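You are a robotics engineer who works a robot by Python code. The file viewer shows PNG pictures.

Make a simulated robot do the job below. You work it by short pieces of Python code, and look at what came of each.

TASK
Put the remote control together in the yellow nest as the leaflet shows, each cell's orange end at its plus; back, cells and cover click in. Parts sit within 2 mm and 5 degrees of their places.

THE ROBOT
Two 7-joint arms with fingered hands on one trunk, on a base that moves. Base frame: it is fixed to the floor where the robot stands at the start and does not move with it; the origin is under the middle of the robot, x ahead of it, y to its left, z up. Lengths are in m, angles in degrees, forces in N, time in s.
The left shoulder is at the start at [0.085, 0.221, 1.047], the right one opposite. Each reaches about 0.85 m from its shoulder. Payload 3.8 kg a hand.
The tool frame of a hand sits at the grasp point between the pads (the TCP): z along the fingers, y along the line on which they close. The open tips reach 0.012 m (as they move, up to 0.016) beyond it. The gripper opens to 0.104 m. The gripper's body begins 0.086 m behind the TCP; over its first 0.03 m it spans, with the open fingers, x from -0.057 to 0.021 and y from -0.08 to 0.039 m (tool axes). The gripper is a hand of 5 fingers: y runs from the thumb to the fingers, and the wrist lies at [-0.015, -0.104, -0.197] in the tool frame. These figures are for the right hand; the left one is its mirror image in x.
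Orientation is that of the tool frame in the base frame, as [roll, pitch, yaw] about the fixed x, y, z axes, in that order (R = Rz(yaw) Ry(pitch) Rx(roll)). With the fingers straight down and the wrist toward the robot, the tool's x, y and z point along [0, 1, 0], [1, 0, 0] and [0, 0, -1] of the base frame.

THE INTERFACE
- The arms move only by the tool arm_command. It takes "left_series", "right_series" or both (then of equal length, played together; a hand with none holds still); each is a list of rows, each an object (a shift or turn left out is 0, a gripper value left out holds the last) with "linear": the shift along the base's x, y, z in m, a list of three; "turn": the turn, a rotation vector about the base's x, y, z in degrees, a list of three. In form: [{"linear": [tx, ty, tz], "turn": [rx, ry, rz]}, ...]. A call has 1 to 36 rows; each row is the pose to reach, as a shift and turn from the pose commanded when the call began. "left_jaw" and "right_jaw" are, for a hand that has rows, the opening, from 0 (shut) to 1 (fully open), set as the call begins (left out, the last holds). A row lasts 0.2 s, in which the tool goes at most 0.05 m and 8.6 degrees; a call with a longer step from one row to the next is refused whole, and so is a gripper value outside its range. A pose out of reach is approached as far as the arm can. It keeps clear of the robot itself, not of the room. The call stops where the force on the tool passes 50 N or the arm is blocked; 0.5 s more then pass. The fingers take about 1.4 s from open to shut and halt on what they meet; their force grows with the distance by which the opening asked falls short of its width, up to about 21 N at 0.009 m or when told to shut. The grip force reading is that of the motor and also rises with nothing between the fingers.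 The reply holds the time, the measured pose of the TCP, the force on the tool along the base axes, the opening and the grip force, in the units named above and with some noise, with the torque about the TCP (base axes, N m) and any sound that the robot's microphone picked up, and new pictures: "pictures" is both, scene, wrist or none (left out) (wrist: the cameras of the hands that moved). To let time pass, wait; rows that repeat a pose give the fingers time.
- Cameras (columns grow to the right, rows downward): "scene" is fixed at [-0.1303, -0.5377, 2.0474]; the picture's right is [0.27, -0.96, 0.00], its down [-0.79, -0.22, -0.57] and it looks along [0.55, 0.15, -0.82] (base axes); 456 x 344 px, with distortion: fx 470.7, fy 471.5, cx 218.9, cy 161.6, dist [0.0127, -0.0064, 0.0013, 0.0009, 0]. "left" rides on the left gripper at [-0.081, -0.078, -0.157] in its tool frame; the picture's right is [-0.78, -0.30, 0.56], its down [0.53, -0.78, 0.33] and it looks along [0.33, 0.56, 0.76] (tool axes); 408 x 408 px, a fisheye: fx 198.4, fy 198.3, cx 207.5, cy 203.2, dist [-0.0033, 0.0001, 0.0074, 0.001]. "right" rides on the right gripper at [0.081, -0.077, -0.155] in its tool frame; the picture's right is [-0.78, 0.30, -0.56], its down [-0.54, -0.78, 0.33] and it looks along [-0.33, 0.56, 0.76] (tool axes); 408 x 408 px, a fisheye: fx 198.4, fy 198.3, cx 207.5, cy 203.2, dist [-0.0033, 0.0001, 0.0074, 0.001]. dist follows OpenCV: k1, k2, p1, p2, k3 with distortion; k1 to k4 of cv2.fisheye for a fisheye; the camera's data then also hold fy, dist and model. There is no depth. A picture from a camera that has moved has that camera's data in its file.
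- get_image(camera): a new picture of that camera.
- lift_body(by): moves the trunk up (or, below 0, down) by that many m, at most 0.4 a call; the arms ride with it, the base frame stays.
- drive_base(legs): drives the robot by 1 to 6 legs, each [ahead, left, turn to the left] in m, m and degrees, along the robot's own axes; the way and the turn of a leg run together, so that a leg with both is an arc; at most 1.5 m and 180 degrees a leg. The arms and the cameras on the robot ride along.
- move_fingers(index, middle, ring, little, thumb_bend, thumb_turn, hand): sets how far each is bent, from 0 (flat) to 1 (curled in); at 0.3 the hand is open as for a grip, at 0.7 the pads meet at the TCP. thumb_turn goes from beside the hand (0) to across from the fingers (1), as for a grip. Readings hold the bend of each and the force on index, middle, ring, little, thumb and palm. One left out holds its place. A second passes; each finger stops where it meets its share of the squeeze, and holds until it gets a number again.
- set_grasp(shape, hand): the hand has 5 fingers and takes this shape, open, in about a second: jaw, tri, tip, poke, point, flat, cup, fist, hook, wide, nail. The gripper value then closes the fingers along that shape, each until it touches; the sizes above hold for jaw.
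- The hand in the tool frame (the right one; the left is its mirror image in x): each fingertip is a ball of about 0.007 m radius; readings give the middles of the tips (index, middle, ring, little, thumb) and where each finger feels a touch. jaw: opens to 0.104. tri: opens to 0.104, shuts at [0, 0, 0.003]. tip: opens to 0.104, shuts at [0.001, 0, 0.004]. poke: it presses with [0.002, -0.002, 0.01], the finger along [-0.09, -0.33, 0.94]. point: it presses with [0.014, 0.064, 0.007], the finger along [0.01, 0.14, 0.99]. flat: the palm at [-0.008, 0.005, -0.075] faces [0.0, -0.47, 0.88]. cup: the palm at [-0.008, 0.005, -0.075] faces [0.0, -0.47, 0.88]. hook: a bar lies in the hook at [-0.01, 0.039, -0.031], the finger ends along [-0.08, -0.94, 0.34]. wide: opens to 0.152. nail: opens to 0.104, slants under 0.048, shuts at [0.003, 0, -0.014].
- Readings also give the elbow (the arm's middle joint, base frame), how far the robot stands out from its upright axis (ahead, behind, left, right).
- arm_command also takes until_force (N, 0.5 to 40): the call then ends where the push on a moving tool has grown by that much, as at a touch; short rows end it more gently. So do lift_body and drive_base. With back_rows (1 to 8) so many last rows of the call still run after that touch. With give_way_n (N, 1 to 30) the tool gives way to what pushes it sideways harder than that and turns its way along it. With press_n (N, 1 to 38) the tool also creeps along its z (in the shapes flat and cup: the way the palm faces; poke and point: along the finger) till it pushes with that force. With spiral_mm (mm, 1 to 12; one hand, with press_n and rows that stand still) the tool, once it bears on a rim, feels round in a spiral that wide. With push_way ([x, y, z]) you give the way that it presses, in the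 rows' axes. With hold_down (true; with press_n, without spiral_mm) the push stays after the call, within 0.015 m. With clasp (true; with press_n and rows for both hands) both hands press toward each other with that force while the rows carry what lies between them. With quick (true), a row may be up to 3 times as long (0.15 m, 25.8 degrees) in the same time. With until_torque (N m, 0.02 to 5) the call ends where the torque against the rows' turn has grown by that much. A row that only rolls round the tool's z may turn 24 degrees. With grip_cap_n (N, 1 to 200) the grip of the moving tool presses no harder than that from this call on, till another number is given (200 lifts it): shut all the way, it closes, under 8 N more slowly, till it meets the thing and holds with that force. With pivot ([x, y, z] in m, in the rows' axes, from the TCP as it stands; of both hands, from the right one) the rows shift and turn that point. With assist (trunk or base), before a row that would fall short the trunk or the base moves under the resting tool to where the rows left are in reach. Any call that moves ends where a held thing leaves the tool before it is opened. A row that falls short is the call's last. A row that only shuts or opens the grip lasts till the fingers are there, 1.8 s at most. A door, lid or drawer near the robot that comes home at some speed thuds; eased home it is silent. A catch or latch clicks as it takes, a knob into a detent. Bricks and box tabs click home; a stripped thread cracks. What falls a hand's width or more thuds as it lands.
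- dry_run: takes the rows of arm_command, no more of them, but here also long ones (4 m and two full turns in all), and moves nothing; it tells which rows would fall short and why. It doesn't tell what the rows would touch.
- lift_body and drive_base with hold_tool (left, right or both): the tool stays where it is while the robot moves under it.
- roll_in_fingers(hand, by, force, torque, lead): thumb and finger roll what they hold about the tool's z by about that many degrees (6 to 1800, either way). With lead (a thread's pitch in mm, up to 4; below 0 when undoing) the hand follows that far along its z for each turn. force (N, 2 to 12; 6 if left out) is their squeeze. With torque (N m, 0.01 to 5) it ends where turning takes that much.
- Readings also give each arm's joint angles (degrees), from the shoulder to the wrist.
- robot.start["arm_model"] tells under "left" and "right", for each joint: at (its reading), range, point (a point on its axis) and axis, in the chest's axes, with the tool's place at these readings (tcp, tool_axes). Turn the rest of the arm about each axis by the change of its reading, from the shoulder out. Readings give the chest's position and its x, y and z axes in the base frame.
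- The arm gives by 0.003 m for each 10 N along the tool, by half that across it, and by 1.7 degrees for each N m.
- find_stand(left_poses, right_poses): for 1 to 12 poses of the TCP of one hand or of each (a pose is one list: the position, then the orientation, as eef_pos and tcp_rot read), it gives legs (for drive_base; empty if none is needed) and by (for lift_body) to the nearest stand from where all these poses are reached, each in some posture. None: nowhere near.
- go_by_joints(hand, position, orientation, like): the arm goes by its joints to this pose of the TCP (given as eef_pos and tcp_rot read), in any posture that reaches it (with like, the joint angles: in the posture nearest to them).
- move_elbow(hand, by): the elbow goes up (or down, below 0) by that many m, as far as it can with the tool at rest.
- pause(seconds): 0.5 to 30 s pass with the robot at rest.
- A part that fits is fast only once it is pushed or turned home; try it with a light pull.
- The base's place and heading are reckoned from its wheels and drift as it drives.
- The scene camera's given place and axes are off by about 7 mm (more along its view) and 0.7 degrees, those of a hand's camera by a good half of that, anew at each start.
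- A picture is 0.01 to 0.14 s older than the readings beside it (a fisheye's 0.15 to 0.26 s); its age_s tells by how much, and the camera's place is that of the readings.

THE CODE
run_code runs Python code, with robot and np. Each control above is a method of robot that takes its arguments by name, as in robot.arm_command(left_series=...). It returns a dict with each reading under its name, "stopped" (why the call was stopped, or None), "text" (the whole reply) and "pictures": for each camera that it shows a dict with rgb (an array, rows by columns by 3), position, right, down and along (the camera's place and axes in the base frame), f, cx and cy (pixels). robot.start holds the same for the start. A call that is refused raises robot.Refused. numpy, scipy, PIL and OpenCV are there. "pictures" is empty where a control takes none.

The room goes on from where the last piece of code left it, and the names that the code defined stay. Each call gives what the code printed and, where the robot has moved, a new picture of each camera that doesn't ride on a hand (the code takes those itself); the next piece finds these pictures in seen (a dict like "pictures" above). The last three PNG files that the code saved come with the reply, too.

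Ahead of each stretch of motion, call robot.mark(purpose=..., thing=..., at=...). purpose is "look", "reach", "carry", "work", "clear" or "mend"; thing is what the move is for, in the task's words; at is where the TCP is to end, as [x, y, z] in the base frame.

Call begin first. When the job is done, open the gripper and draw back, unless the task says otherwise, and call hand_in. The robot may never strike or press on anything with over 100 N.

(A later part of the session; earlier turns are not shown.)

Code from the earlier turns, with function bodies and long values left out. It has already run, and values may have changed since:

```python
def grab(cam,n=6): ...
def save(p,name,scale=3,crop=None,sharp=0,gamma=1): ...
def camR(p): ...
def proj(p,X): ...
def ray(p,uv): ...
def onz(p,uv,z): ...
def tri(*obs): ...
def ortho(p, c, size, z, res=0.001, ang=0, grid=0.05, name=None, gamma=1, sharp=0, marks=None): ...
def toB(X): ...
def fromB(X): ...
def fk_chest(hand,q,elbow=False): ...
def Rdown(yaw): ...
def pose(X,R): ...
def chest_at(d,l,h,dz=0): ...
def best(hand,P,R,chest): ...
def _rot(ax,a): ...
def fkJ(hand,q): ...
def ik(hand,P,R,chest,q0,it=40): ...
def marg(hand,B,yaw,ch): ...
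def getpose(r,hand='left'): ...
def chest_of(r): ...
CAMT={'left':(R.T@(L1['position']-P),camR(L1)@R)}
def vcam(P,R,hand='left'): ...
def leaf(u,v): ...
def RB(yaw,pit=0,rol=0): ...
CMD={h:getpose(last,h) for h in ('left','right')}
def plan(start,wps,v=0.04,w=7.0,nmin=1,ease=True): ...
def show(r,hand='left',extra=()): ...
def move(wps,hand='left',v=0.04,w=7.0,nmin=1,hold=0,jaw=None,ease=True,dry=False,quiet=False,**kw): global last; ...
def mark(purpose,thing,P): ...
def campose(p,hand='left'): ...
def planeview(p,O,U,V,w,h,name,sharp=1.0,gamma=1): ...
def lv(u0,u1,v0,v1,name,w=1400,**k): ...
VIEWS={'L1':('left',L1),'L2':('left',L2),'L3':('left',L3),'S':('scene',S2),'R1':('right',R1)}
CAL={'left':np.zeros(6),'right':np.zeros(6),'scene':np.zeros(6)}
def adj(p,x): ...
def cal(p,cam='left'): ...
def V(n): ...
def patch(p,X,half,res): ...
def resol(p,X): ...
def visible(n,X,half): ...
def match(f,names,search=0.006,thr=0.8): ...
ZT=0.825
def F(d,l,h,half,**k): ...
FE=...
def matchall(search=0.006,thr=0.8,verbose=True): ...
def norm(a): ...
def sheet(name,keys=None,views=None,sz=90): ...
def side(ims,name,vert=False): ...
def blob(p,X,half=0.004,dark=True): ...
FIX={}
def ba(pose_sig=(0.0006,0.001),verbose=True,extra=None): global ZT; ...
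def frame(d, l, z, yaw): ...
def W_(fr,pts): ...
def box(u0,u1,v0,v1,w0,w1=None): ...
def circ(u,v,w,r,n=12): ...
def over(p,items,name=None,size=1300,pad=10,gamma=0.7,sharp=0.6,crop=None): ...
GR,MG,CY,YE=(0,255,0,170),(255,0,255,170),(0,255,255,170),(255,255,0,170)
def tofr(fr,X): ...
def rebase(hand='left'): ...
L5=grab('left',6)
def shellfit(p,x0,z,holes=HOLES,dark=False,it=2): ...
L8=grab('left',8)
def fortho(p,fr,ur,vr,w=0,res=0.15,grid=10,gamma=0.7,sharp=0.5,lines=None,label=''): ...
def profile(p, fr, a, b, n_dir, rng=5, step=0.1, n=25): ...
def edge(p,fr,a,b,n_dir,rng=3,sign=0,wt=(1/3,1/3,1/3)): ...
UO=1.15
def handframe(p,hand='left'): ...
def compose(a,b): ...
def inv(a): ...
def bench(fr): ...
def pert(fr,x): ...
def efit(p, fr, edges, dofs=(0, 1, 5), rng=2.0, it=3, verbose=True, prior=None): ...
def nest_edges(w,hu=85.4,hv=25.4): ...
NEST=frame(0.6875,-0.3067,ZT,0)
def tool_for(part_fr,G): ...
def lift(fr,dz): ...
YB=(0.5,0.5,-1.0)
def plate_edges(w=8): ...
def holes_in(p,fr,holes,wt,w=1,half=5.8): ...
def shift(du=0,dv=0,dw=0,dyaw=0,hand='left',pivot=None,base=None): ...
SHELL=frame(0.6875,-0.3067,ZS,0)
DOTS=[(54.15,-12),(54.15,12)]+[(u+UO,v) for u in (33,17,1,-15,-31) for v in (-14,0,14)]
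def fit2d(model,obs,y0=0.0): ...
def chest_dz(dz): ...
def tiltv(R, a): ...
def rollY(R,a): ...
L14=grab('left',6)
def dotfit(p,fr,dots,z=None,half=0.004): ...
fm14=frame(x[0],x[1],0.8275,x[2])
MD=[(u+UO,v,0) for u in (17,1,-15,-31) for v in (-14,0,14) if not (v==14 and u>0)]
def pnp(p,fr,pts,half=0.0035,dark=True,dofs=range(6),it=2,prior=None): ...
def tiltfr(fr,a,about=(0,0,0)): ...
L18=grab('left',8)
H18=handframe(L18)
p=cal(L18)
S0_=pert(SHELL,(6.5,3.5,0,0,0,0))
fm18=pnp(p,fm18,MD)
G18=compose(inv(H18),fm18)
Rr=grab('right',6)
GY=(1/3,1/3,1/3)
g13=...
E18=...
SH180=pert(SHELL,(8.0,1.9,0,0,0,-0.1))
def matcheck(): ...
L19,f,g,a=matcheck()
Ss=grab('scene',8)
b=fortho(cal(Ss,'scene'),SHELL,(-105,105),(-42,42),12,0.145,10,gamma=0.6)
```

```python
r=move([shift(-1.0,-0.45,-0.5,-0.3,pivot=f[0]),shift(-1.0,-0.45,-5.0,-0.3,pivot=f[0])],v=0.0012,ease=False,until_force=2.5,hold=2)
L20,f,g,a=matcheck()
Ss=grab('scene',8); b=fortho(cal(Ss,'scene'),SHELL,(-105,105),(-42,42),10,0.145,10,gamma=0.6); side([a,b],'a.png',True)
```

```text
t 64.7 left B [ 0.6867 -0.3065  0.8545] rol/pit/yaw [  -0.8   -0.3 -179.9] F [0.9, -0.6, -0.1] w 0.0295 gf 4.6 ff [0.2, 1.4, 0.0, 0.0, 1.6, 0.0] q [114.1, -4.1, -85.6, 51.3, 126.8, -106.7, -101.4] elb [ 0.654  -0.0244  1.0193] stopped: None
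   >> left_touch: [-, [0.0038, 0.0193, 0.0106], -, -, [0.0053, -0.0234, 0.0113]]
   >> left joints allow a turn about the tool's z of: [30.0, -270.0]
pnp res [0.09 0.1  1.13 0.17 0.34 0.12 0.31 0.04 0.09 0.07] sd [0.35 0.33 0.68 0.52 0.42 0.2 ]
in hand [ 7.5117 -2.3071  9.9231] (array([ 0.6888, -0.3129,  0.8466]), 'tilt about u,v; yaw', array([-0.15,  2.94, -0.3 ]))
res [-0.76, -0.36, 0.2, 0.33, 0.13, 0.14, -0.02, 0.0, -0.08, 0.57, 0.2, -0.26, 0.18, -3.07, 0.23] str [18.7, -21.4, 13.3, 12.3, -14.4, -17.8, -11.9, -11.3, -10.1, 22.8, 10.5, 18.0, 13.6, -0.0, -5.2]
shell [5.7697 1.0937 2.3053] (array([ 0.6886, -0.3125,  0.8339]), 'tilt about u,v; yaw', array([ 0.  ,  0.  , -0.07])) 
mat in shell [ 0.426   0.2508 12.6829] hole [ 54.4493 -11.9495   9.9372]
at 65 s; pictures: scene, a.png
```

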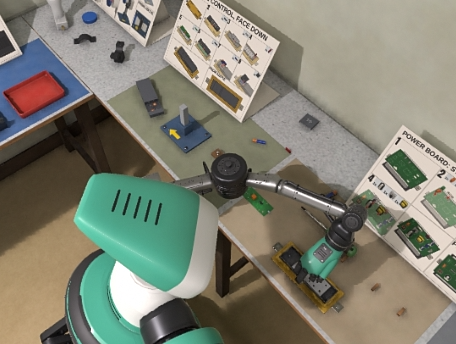

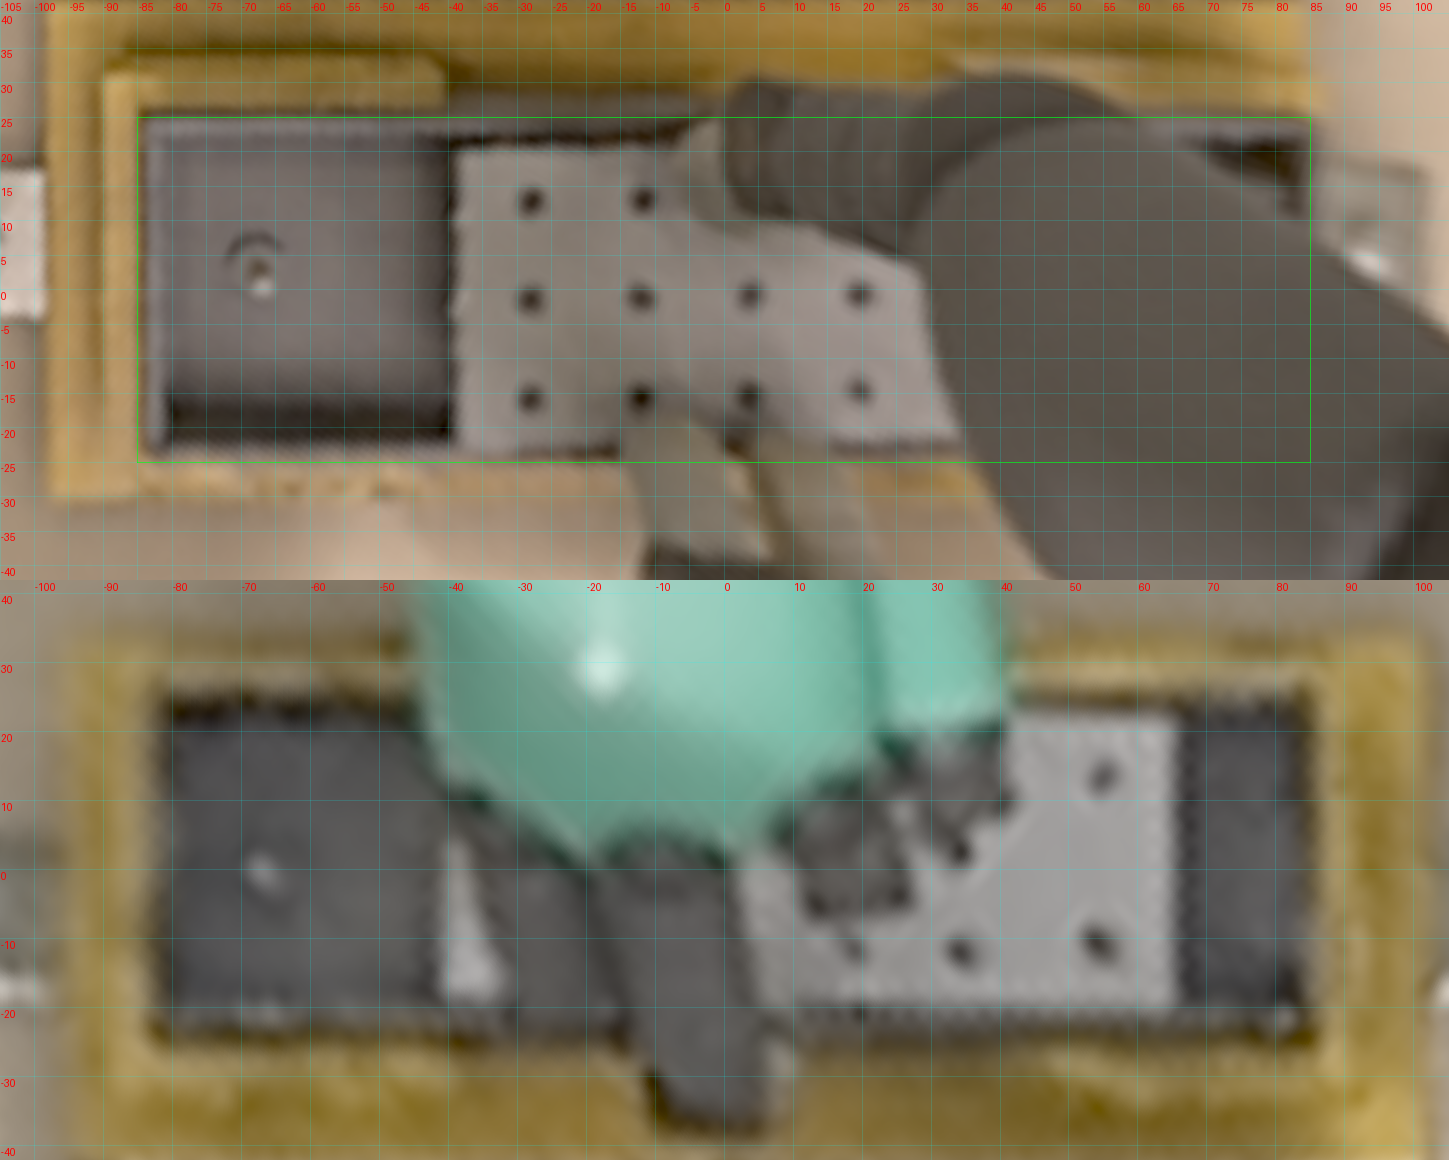

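```python
r=move([shift(0.1,-0.1,-1.5)],v=0.0008,ease=False,until_force=2)
mark('clear','key mat',CMD['left'][0]+[0,0,0.03])
r=move([shift(0,0,0.2)],jaw=0.48,hold=2)
r=move([shift(0,0,12),shift(-12,8,30,8)],v=0.015,hold=1)
L21=grab('left',8); p=cal(L21)
g=efit(p,SH180,E18,dofs=(0,1,2,5),prior=(9,9,1,9))
fortho(p,g,(-105,105),(-42,42),4,0.145,5,gamma=0.6,lines=box(-40,64,-21.2,21.2,0)).save('a.png')
f=pnp(p,lift(g,0.004),[(u+UO,v,0) for u in (1,-15,-31) for v in (-14,0,14)]); print(tofr(g,f[0]),bench(f))
```

```text
t 65.7 left B [ 0.6872 -0.3057  0.8526] rol/pit/yaw [  -0.8   -0.3 -179.9] F [-0.5, 0.7, 0.8] w 0.0296 gf 5.0 ff [0.9, 2.2, 0.1, 0.0, 2.8, 0.1] q [113.9, -3.9, -85.5, 51.6, 126.7, -106.6, -101.3] elb [ 0.6567 -0.0267  1.0175] stopped: stopped in row 2 (left hand): the force on the tool changed by as much as was asked; the commanded pose now lies on the row's line, as far along as the tool got
   >> left_touch: [[-0.0094, 0.0194, 0.0108], [0.0059, 0.0203, 0.0109], -, -, [0.0032, -0.0234, 0.0103]]
   >> left joints allow a turn about the tool's z of: [30.0, -270.0]
   >> stopped in row 2 (left hand): the force on the tool changed by as much as was asked; the commanded pose now lies on the row's line, as far along as the tool got
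t 67.1 left B [ 0.6867 -0.3064  0.8527] rol/pit/yaw [  -0.8   -0.3 -179.9] F [-0.5, -0.4, 0.0] w 0.0499 gf 0.2 ff [0.1, 0.0, 0.1, 0.1, 0.1, 0.1] q [113.9, -4.1, -85.5, 51.3, 126.7, -106.6, -101.4] elb [ 0.6567 -0.0267  1.0175] stopped: None
   >> left joints allow a turn about the tool's z of: [20.0, -270.0]
t 68.5 left B [ 0.6954 -0.2936  0.8836] rol/pit/yaw [  -0.9   -0.4 -172.1] F [-0.2, -0.2, -0.6] w 0.0501 gf 0.1 ff [0.0, 0.1, 0.0, 0.0, 0.1, 0.0] q [117.3, 1.0, -85.0, 55.8, 130.3, -104.2, -93.5] elb [ 0.6654 -0.0017  1.0315] stopped: None
   >> left joints allow a turn about the tool's z of: [20.0, -260.0]
res [-0.6, -0.21, 0.22, 0.8, 0.27, 0.17, 0.38, 0.37, -3.03, 0.88, -0.48, -0.09, 0.09, 1.64, -3.39] str [14.2, -15.0, 10.0, 0.2, -11.1, -14.2, -10.7, -7.2, 0.0, 21.1, 9.2, 0.3, 23.0, 3.9, 0.1]
pnp res [0.03 0.04 0.11 0.02 0.05 0.07 0.04 0.08 0.08] sd [0.36 0.22 0.68 0.61 0.54 0.21]
[-0.0455  0.2289  4.9312] (array([ 0.6899, -0.3116,  0.8387]), 'tilt about u,v; yaw', array([-1.92,  1.58, -1.29]))
at 69 s; pictures: scene, a.png
```

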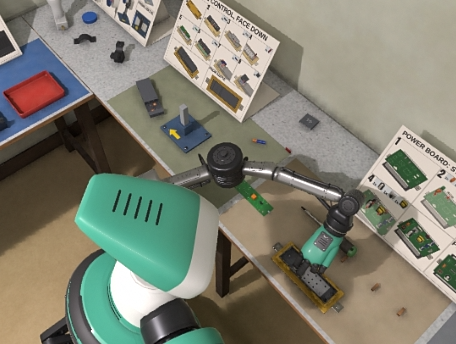

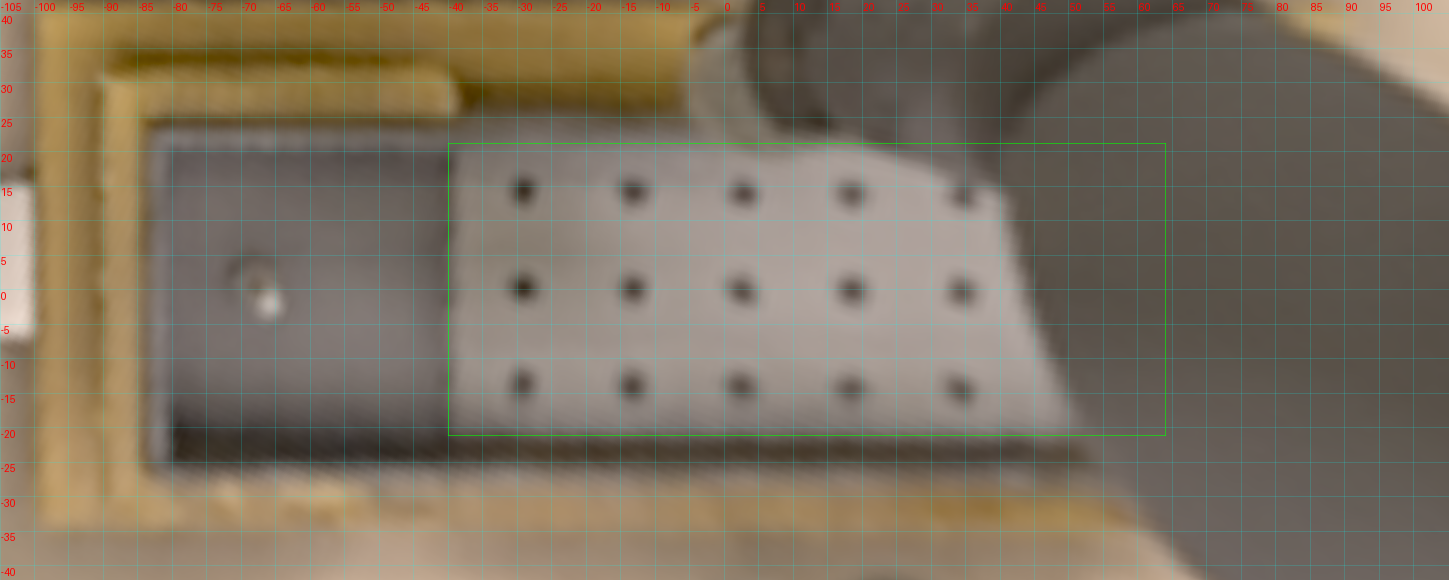

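```python
VIEWS['L19']=('left',L19); VIEWS['L20']=('left',L20); VIEWS['L5']=('left',L5); VIEWS['L14']=('left',L14)
VIEWS.pop('L9')
fits={'L8':pert(efit(cal(L8),NEST,nest_edges(17.7),dofs=(0,1,2,5),verbose=False),(0,0,10,0,0,0)),'L13':g13}
E18b=[E for i,E in enumerate(E18) if i!=13]
for n in ('L18','L19','L20'): fits[n]=efit(cal(VIEWS[n][1]),SH180,E18b,dofs=(0,1,2,5),verbose=False)
for n,g in fits.items(): print(n,tofr(SHELL,g[0]))
for i,q in enumerate([(-85,-25,7.7),(-85,25,7.7),(60,25,7.7),(0,0,7.7)]):
    FIX['nestp%d'%i]=dict(X=W_(SHELL,q),h=0.0177,grp='nest',obs={n:(proj(cal(VIEWS[n][1]),W_(g,q)),1,1) for n,g in fits.items()})
for i,(u,v) in enumerate(DOTS):
    if i>=5: FIX['dot%d'%i]['obs']['L14']=(blob(cal(L14),W_(fm14,(u,v,0)),0.0035),1,1)
for k in ('nest1','nest2','gcorner'): FE.pop(k)
for k in FE:
    if k.startswith('sp'): FE[k]['only']=('L3','L4','L5')
    elif 'only' not in FE[k]: FE[k]['only']=('L1','L2','L3','L4','L5','S','L14') if k not in('lug1','lug2','dow1','dow2') else ('L1','S','L8','L13')
matchall(0.004,0.78,False)
CAL0={k:v.copy() for k,v in CAL.items()}
ba(pose_sig=(0.0009,0.0012),extra=lambda x:[(x[18]-0.8218)/0.0006])
print('tool-frame shift of camera',(CAL['left'][:3]-CAL0['left'][:3])@CAMT['left'][1]*1000)
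for i in range(4): print(toB(FIX['nestp%d'%i]['X']))
```

```text
L8 [ 0.0131  0.0206 -0.0538]
L13 [ 0.1881 -0.1661  2.2821]
L18 [7.6754 1.9611 0.4301]
L19 [6.3182 2.0274 1.6946]
L20 [5.8516 1.1538 2.5031]
cost 22.588086904823964 326 left [-1.276  -2.4822  0.7948  6.2634  3.0222  1.1972] sd [1.3929 0.7601 1.1313 2.4958 2.5657 2.5407] 
right [-0. -0. -0.  0.  0.  0.] scene [ 1.1061  1.4677 -3.8073 -5.0119  8.8786  7.7587] ZT 0.8217521774332716 0.0005871000971487072 {'mat': np.float64(0.8282584763656058), 'nest': np.float64(0.8482879393666019)}
L1 [ 0.4  0.2  0.1 -0.1  0.3  0.2]
L2 [-0. -0.  0. -0. -0.  0.]
L3 [-0.3  0.1 -0.5  0.5  0.4  0.3]
L4 [ 0.4  0.4 -0.6 -0.3  0.1  0.2]
L8 [-0.1 -0.3  0.  -0.3 -0.4  1. ]
L13 [ 0.  -0.3  0.7  0.9  0.3 -1.1]
L14 [ 0.4  0.1  0.4 -0.   0.2 -0.1]
L18 [-0.1 -1.  -1.   0.1 -0.1 -0.2]
L19 [-0.4 -0.2  0.   0.1 -0.1  0.1]
L20 [-0.2  0.8  0.2 -0.2 -0.1 -0.1]
L5 [-0.3 -0.2  0.6 -0.3 -0.6 -0.4]
cell2 [ 0.941  -0.1795  0.8288] {'L5': [-0.3, -0.2], 'L3': [0.8, -0.1], 'L4': [0.0, 0.3]}
tool-frame shift of camera [-1.0282  2.56   -0.8829]
[ 0.6656 -0.227   0.8483]
[ 0.7138 -0.2271  0.8483]
[ 0.7134 -0.367   0.8483]
[ 0.6894 -0.309   0.8483]
at 69 s; pictures: none, as the robot has not moved
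```

```python
for i in range(4): FIX['nestp%d'%i].pop('grp'); FIX['nestp%d'%i]['flat']=1; FIX['nestp%d'%i]['h']=0.018
ba(pose_sig=(0.0009,0.0012),extra=lambda x:[(x[18]-0.8218)/0.0006])
print('tool-frame shift of camera',(CAL['left'][:3]-CAL0['left'][:3])@CAMT['left'][1]*1000,(CAL['left'][3:]-CAL0['left'][3:])@CAMT['left'][1]*1000)
for i in range(4): print(toB(FIX['nestp%d'%i]['X']))
fw=frame(0.950,0.0195,ZT,0)
side([fortho(p,fw,(-25,25),(-15,15),0,0.1,5,label=str(tofr(fw,p['position']).round())) for p in (V('L3'),V('L4'),V('L5'))],'b.png')
```

```text
cost 25.021727865132686 326 left [ 1.3564 -2.2783 -0.5005  5.9821  3.3999  0.9865] sd [0.7688 0.7669 0.9811 2.4855 2.5763 2.553 ] 
right [-0. -0. -0.  0. -0.  0.] scene [ 0.6716  2.9167 -4.6759 -5.8573  8.987   7.3862] ZT 0.8217798032633729 0.0005862546534906478 {'mat': np.float64(0.8282403905940359)}
L1 [ 0.2 -0.1 -0.   0.2  0.2  0.1]
L2 [-0. -0. -0.  0. -0.  0.]
L3 [-0.1 -0.  -0.5  0.5  0.5  0.3]
L4 [ 0.4  0.4 -0.6 -0.3  0.1  0.2]
L8 [-0.2 -0.4 -0.2 -0.4 -0.4  1.5]
L13 [-0.2 -0.   0.2  0.6  0.2 -1.5]
L14 [ 0.2 -0.1  0.4  0.1  0.1 -0.1]
L18 [ 0.3 -1.1 -0.8  0.2  0.1 -0.2]
L19 [-0.1  0.   0.4  0.1 -0.   0.1]
L20 [ 0.1  1.1  0.7 -0.3  0.1 -0. ]
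L5 [-0.4 -0.1  0.4 -0.4 -0.6 -0.3]
cell2 [ 0.9387 -0.1813  0.8288] {'L5': [-0.3, -0.2], 'L3': [0.8, -0.1], 'L4': [0.0, 0.3]}
tool-frame shift of camera [-3.3973  0.9047 -0.3401] [ 2.5998 -0.5087  1.9167]
[ 0.6632 -0.2246  0.8397]
[ 0.7135 -0.2247  0.8397]
[ 0.7131 -0.3705  0.8399]
[ 0.6882 -0.3102  0.8398]
at 69 s; pictures: b.png
```

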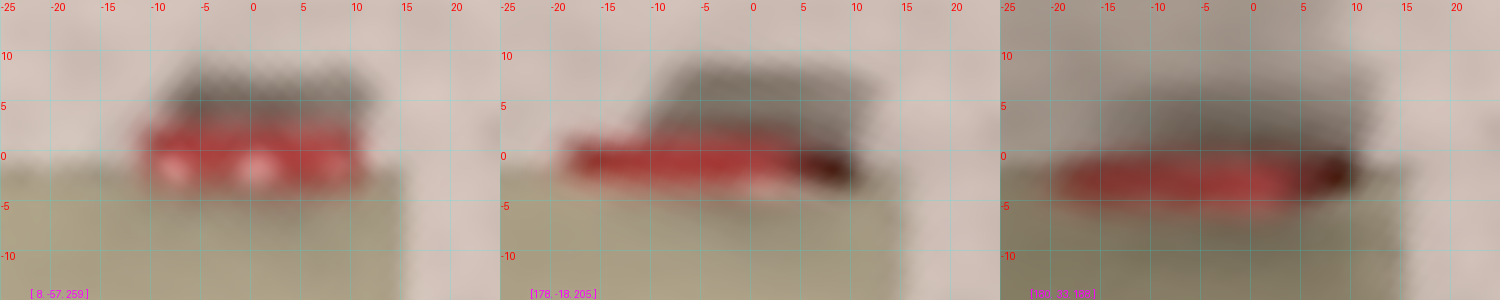

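```python
SHELL=frame(0.6882,-0.3102,0.8318,0); NEST=frame(0.6882,-0.3102,ZT,0)
rebase()
mark('reach','red window',fromB((0.9485,0.0195,0.833)))
ww=[(fromB((0.76,-0.19,0.91)),RB(-115)),(fromB((0.87,-0.05,0.905)),RB(-45)),(fromB((0.945,0.015,0.875)),RB(-5)),(fromB((0.9485,0.0195,0.862)),RB(-2))]
r=move(ww,v=0.04,w=7.5)
r=robot.set_grasp(shape='tip',hand='left'); last=r; show(r); print(r['left_fingertips'])
L22=grab('left',8); VIEWS['L22']=('left',L22); save(L22,'a.png',3,sharp=0.5,gamma=0.8); print(toB(campose(L22)[0]))
p=cal(L22); side([fortho(p,fw,(-25,25),(-15,15),w,0.07,5,label=str(tofr(fw,p['position']).round())) for w in (0,8)],'b.png')
```

```text
t 74.0 left B [0.9494 0.0181 0.8606] rol/pit/yaw [ 0.1 -0.1 -1.5] F [0.4, 0.7, 0.3] w 0.0501 gf 0.1 ff [0.0, 0.0, 0.0, 0.1, 0.0, 0.0] q [131.0, 56.9, -107.6, 94.8, 71.7, -67.0, 56.2] elb [0.6176 0.2755 1.054 ] stopped: None
   >> left joints allow a turn about the tool's z of: [110.0, -110.0]
t 74.9 left B [0.9493 0.0183 0.86  ] rol/pit/yaw [ 0.2 -0.1 -1.6] F [0.5, -0.4, 0.1] w 0.0948 gf 0.0 ff [0.0, 0.1, 0.1, 0.1, 0.1, 0.1] q [131.1, 56.9, -107.6, 94.8, 71.6, -67.0, 56.1] elb [0.6191 0.2733 1.0507] stopped: None
[[-0.0009, 0.0545, 0.0043], [0.0086, -0.0034, -0.0445], [0.0248, -0.0073, -0.055], [0.0361, -0.008, -0.0623], [0.0004, -0.0588, 0.0017]]
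[0.9505 0.0179 0.8612]
at 75 s; pictures: scene, a.png, b.png
```

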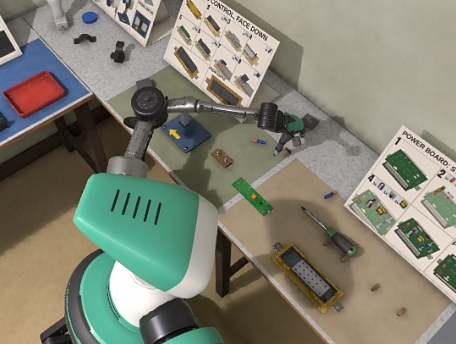

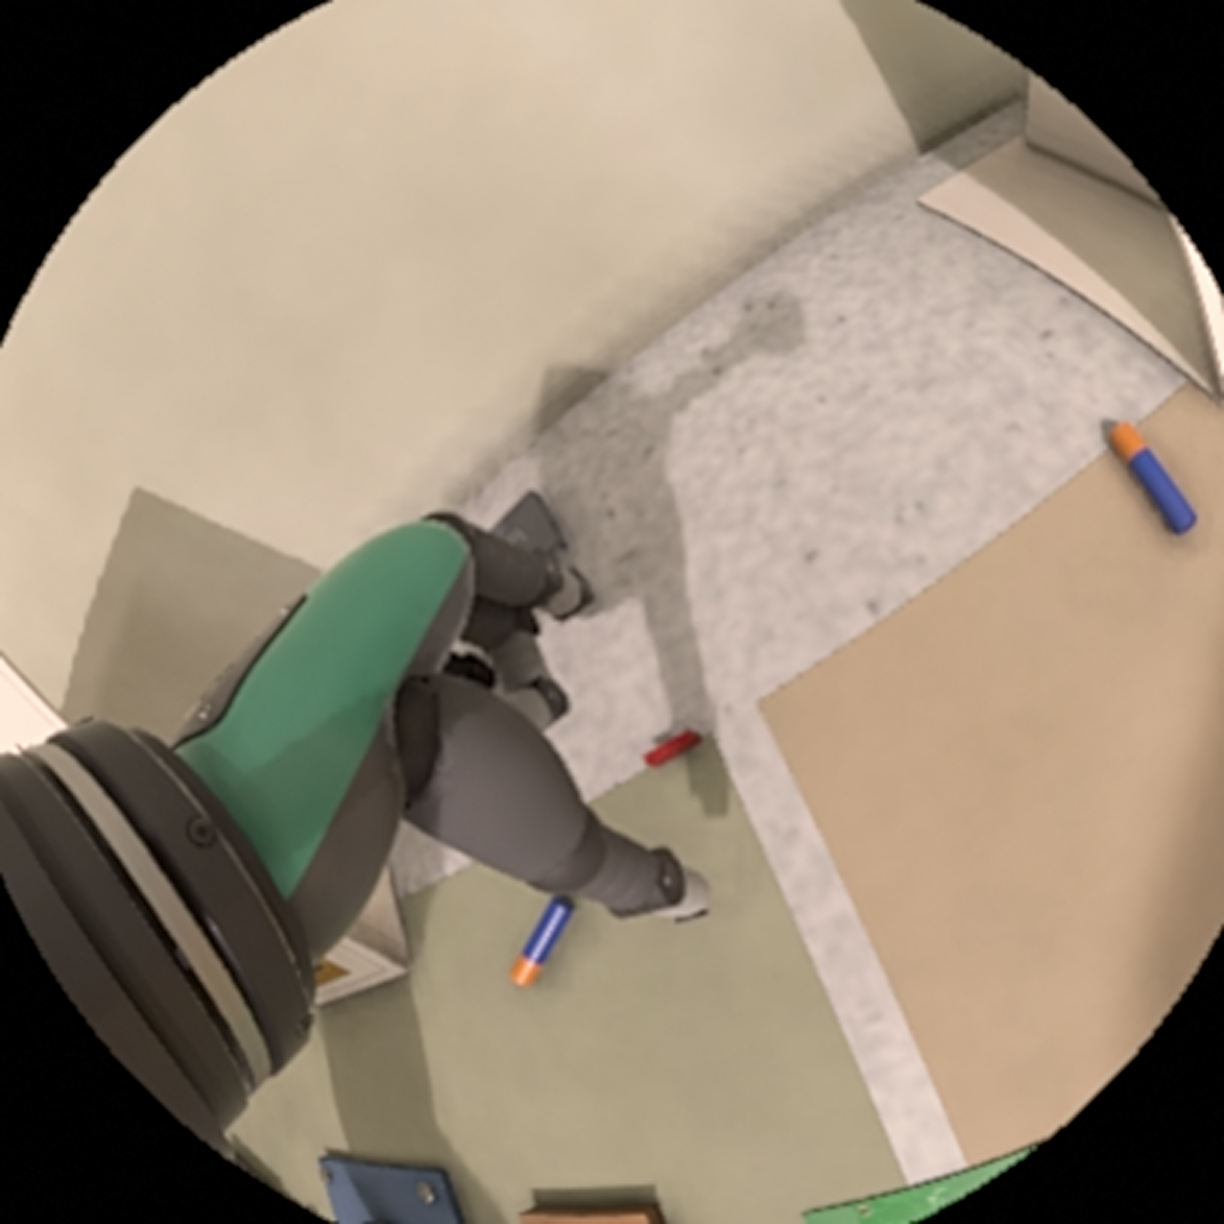

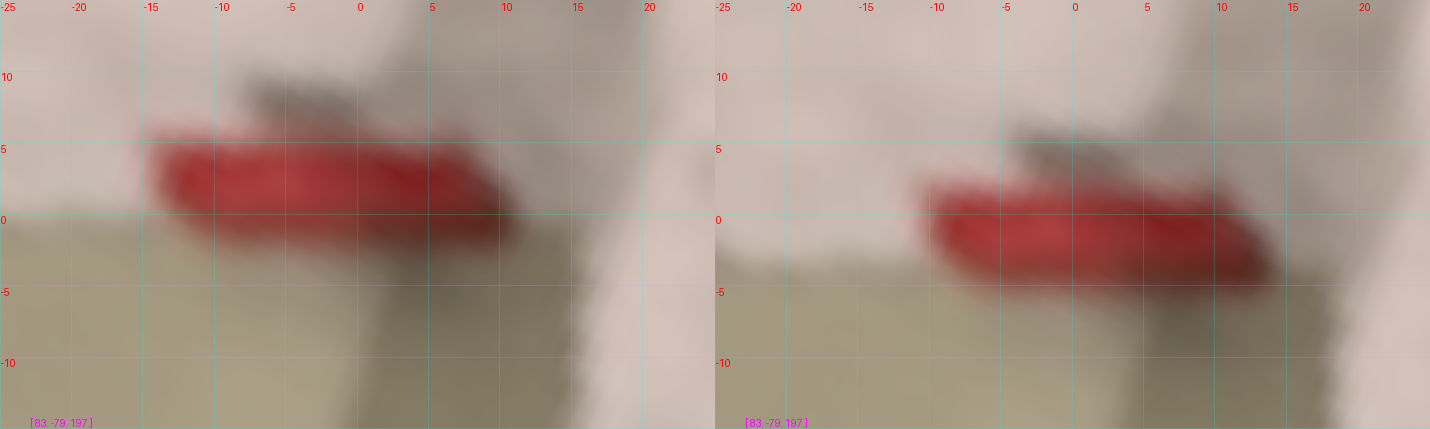

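```python
rebase(); Pw=fromB((0.9497,0.019,0))
r=move([(np.r_[Pw[:2],0.846],RB(-2))],jaw=0.15,v=0.0028,ease=False,hold=1); print(r['left_fingertips'])
L23=grab('left',4); p=cal(L23); print(toB(campose(L23)[0]))
over(p,[(frame(0.9499,0.019,ZT,-2),box(-10.6,10.6,-2,2,0,8),GR)],'a.png',pad=35);
```

```text
t 76.9 left B [0.9486 0.0183 0.8457] rol/pit/yaw [ 0.1 -0.2 -2.2] F [-0.1, 0.3, 0.7] w 0.0179 gf 0.1 ff [0.1, 0.0, 0.1, 0.1, 0.0, 0.0] q [129.5, 57.6, -107.9, 95.7, 70.3, -65.5, 56.6] elb [0.6204 0.2812 1.0493] stopped: None
   >> left joints allow a turn about the tool's z of: [110.0, -110.0]
[[-0.0006, 0.0118, 0.003], [0.0081, -0.0036, -0.0476], [0.0253, -0.0064, -0.0558], [0.0361, -0.008, -0.0623], [0.0, -0.0174, 0.0035]]
[0.9483 0.0197 0.8462]
at 77 s; pictures: scene, a.png
```

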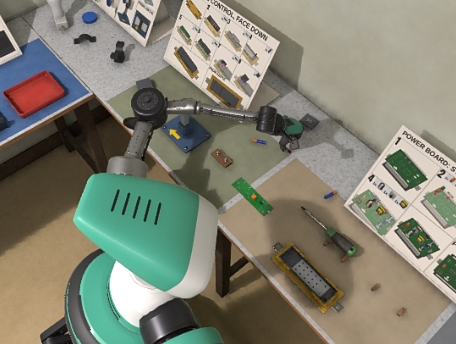

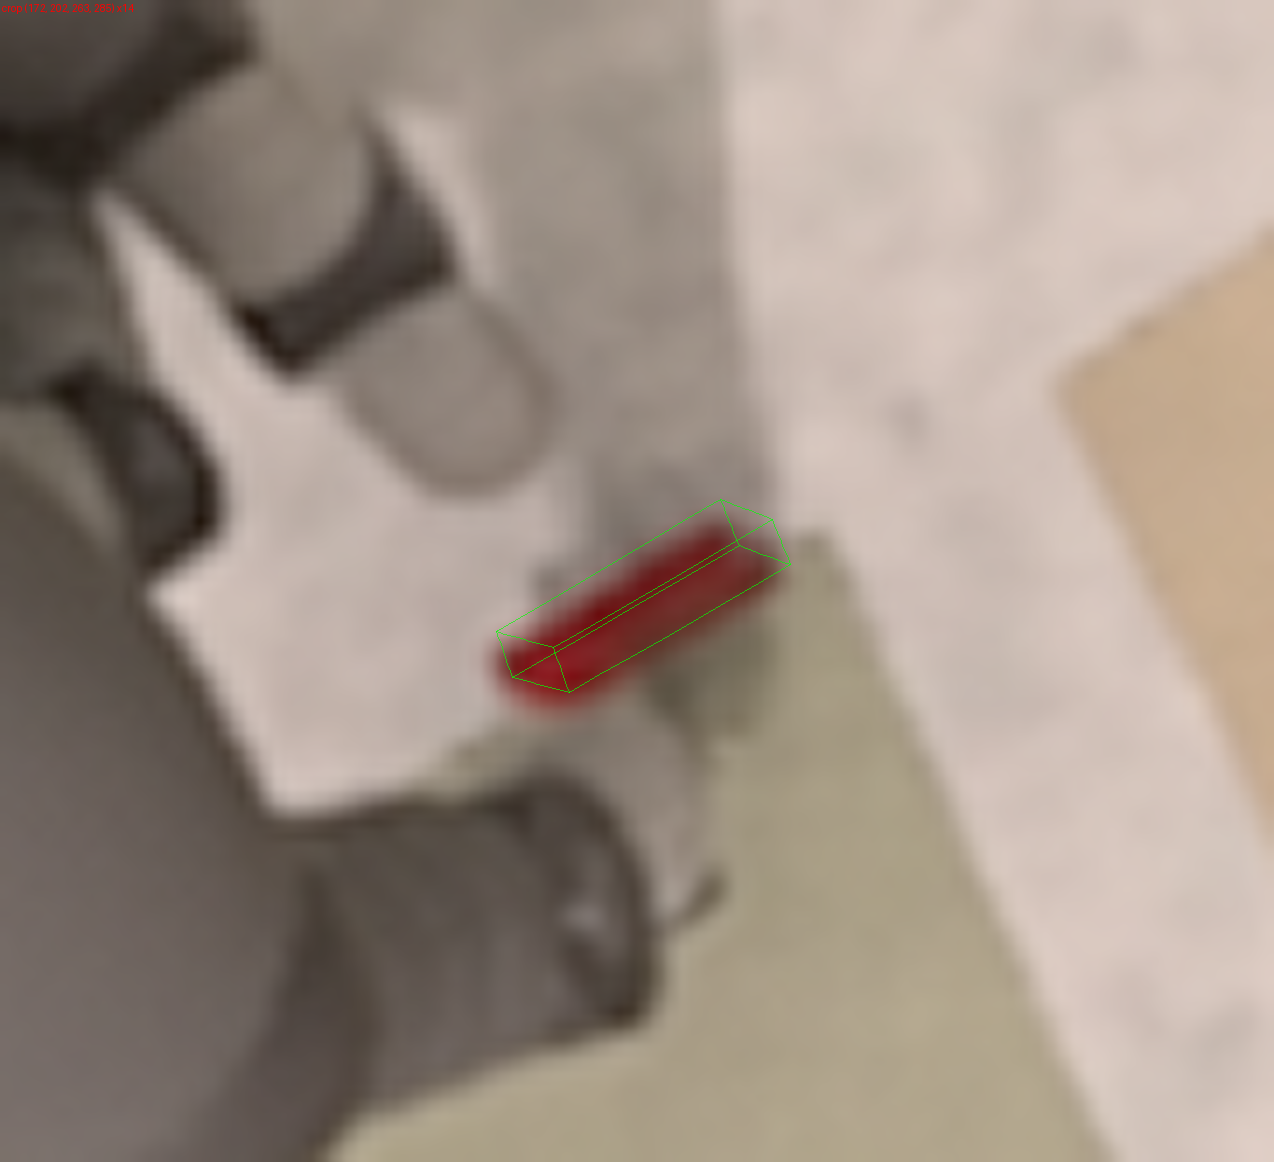

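```python
r=move([shift(0,0.8,-4),shift(0,0.8,-17)],v=0.004,ease=False,until_force=2); print(r['left_fingertips'])
L24=grab('left',6); p=cal(L24); H24=handframe(L24); print(toB(H24[0]))
def tipsfr(H,r): 
    T_=np.array(r['left_fingertips'])*1000; return [(H,circ(*T_[i],6)+[[T_[i]-[1,0,0],T_[i]+[1,0,0]],[T_[i]-[0,1,0],T_[i]+[0,1,0]]],CY) for i in (0,4)]
over(p,[(frame(0.9492,0.019,ZT,-2),box(-10.6,10.6,-2,2,0,8),GR)]+tipsfr(H24,r),'a.png',pad=25);
```

```text
t 78.5 left B [0.9497 0.0196 0.8317] rol/pit/yaw [ 0.1 -0.2 -2.2] F [0.0, -0.5, 0.7] w 0.0181 gf 0.0 ff [0.1, 0.0, 0.0, 0.0, 0.0, 0.1] q [128.1, 57.8, -108.0, 95.9, 69.0, -64.5, 57.5] elb [0.6195 0.2759 1.0433] stopped: stopped in row 5 (left hand): the force on the tool changed by as much as was asked; the commanded pose now lies on the row's line, as far along as the tool got
   >> left joints allow a turn about the tool's z of: [110.0, -120.0]
   >> stopped in row 5 (left hand): the force on the tool changed by as much as was asked; the commanded pose now lies on the row's line, as far along as the tool got
[[0.0, 0.014, 0.0044], [0.0097, -0.0037, -0.0473], [0.025, -0.0068, -0.0551], [0.0362, -0.0076, -0.062], [0.0006, -0.016, 0.002]]
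[0.9485 0.0194 0.8331]
at 79 s; pictures: scene, a.png
```

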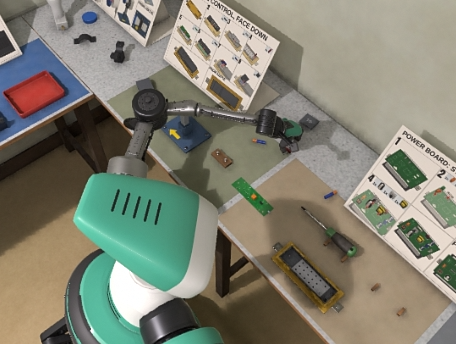

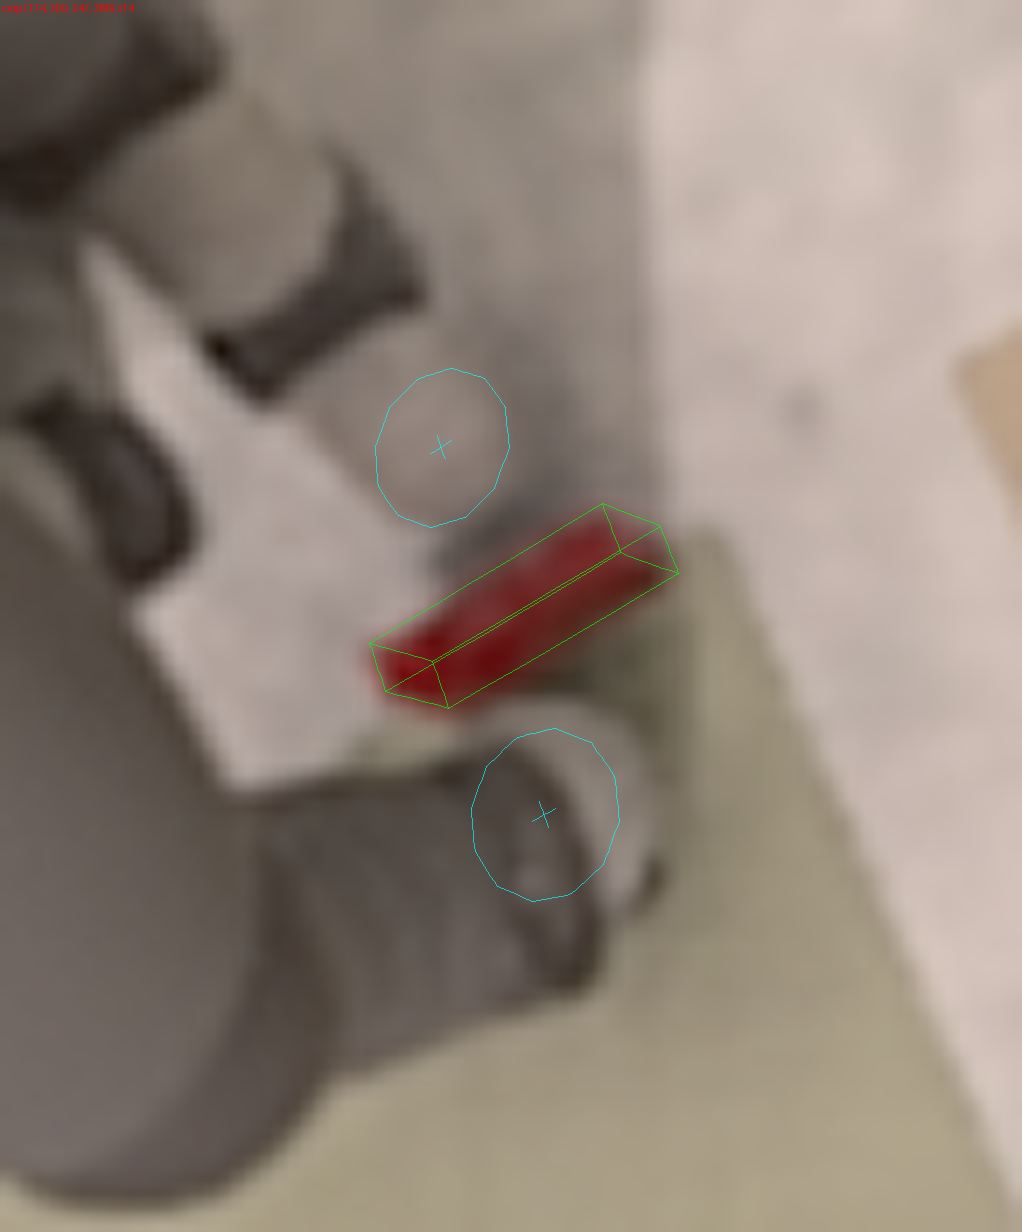

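```python
r=move([shift(0,0,0.2)],jaw=0,grip_cap_n=4,hold=3); print(r['left_fingertips'])
L25=grab('left',4); H25=handframe(L25); a=over(cal(L25),[(frame(0.9487,0.019,ZT,-2),box(-10.6,10.6,-2,2,0,8),GR)]+tipsfr(H25,r),pad=25,size=750,crop=(180,205,245,280))
print(toB(H25[0])); a.save('a.png')
```

```text
t 80.2 left B [0.95   0.0194 0.8322] rol/pit/yaw [ 0.1 -0.2 -2.2] F [-0.2, -0.4, 0.4] w 0.0002 gf 4.0 ff [5.1, 0.0, 0.0, 0.1, 5.0, 0.0] q [128.1, 57.7, -108.0, 95.9, 69.0, -64.5, 57.4] elb [0.6195 0.2759 1.0433] stopped: None
   >> left_touch: [[-0.0009, 0.0014, 0.0038], -, -, -, [0.0002, -0.0041, 0.0051]]
   >> left joints allow a turn about the tool's z of: [110.0, -120.0]
[[-0.0011, 0.0054, 0.0053], [0.0085, -0.0041, -0.0536], [0.0254, -0.0067, -0.0622], [0.0357, -0.0073, -0.0666], [0.0001, -0.0095, 0.0031]]
[0.9489 0.0192 0.8336]
at 80 s; pictures: scene, a.png
```

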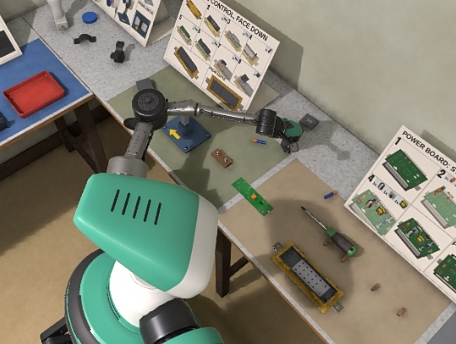

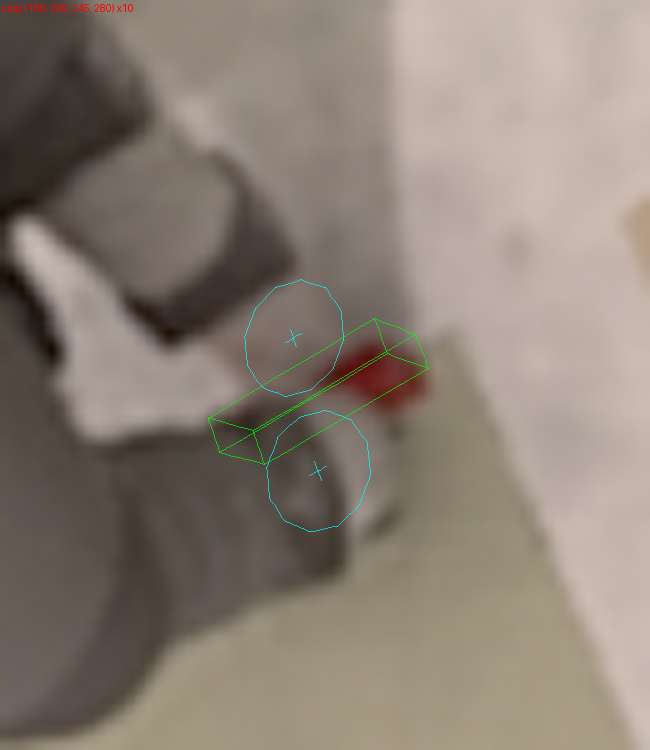

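```python
mark('carry','red window',W_(SHELL,(80,0,20)))
r=move([shift(0,0,8),shift(6,-12,35)],v=0.012,hold=1); print(r['left_fingertips'])
L26=grab('left',8); H26=handframe(L26)
GW=(np.array([0,-0.0016,0.0116]),compose(inv(H25),frame(0.9487,0.019,ZT,-2))[1])
a=over(cal(L26),[(compose(H26,GW),box(-10.6,10.6,-2,2,0,8),GR)],size=1100,crop=(190,220,240,270),gamma=0.6); a.save('a.png')
```

```text
t 81.7 left B [0.9372 0.0127 0.867 ] rol/pit/yaw [ 0.1 -0.2 -2.2] F [0.2, 0.8, -0.5] w 0.0002 gf 4.1 ff [5.0, 0.0, 0.1, 0.1, 4.9, 0.1] q [130.7, 58.0, -105.3, 97.8, 71.0, -69.3, 57.0] elb [0.6174 0.2799 1.05  ] stopped: None
   >> left_touch: [[-0.0017, 0.0011, 0.0028], -, -, -, [-0.0008, -0.0036, 0.0036]]
   >> left joints allow a turn about the tool's z of: [120.0, -120.0]
[[-0.0011, 0.0054, 0.0053], [0.0087, -0.0046, -0.0555], [0.0248, -0.0063, -0.062], [0.0366, -0.0066, -0.0667], [0.0001, -0.0095, 0.0031]]
at 82 s; pictures: scene, a.png
```

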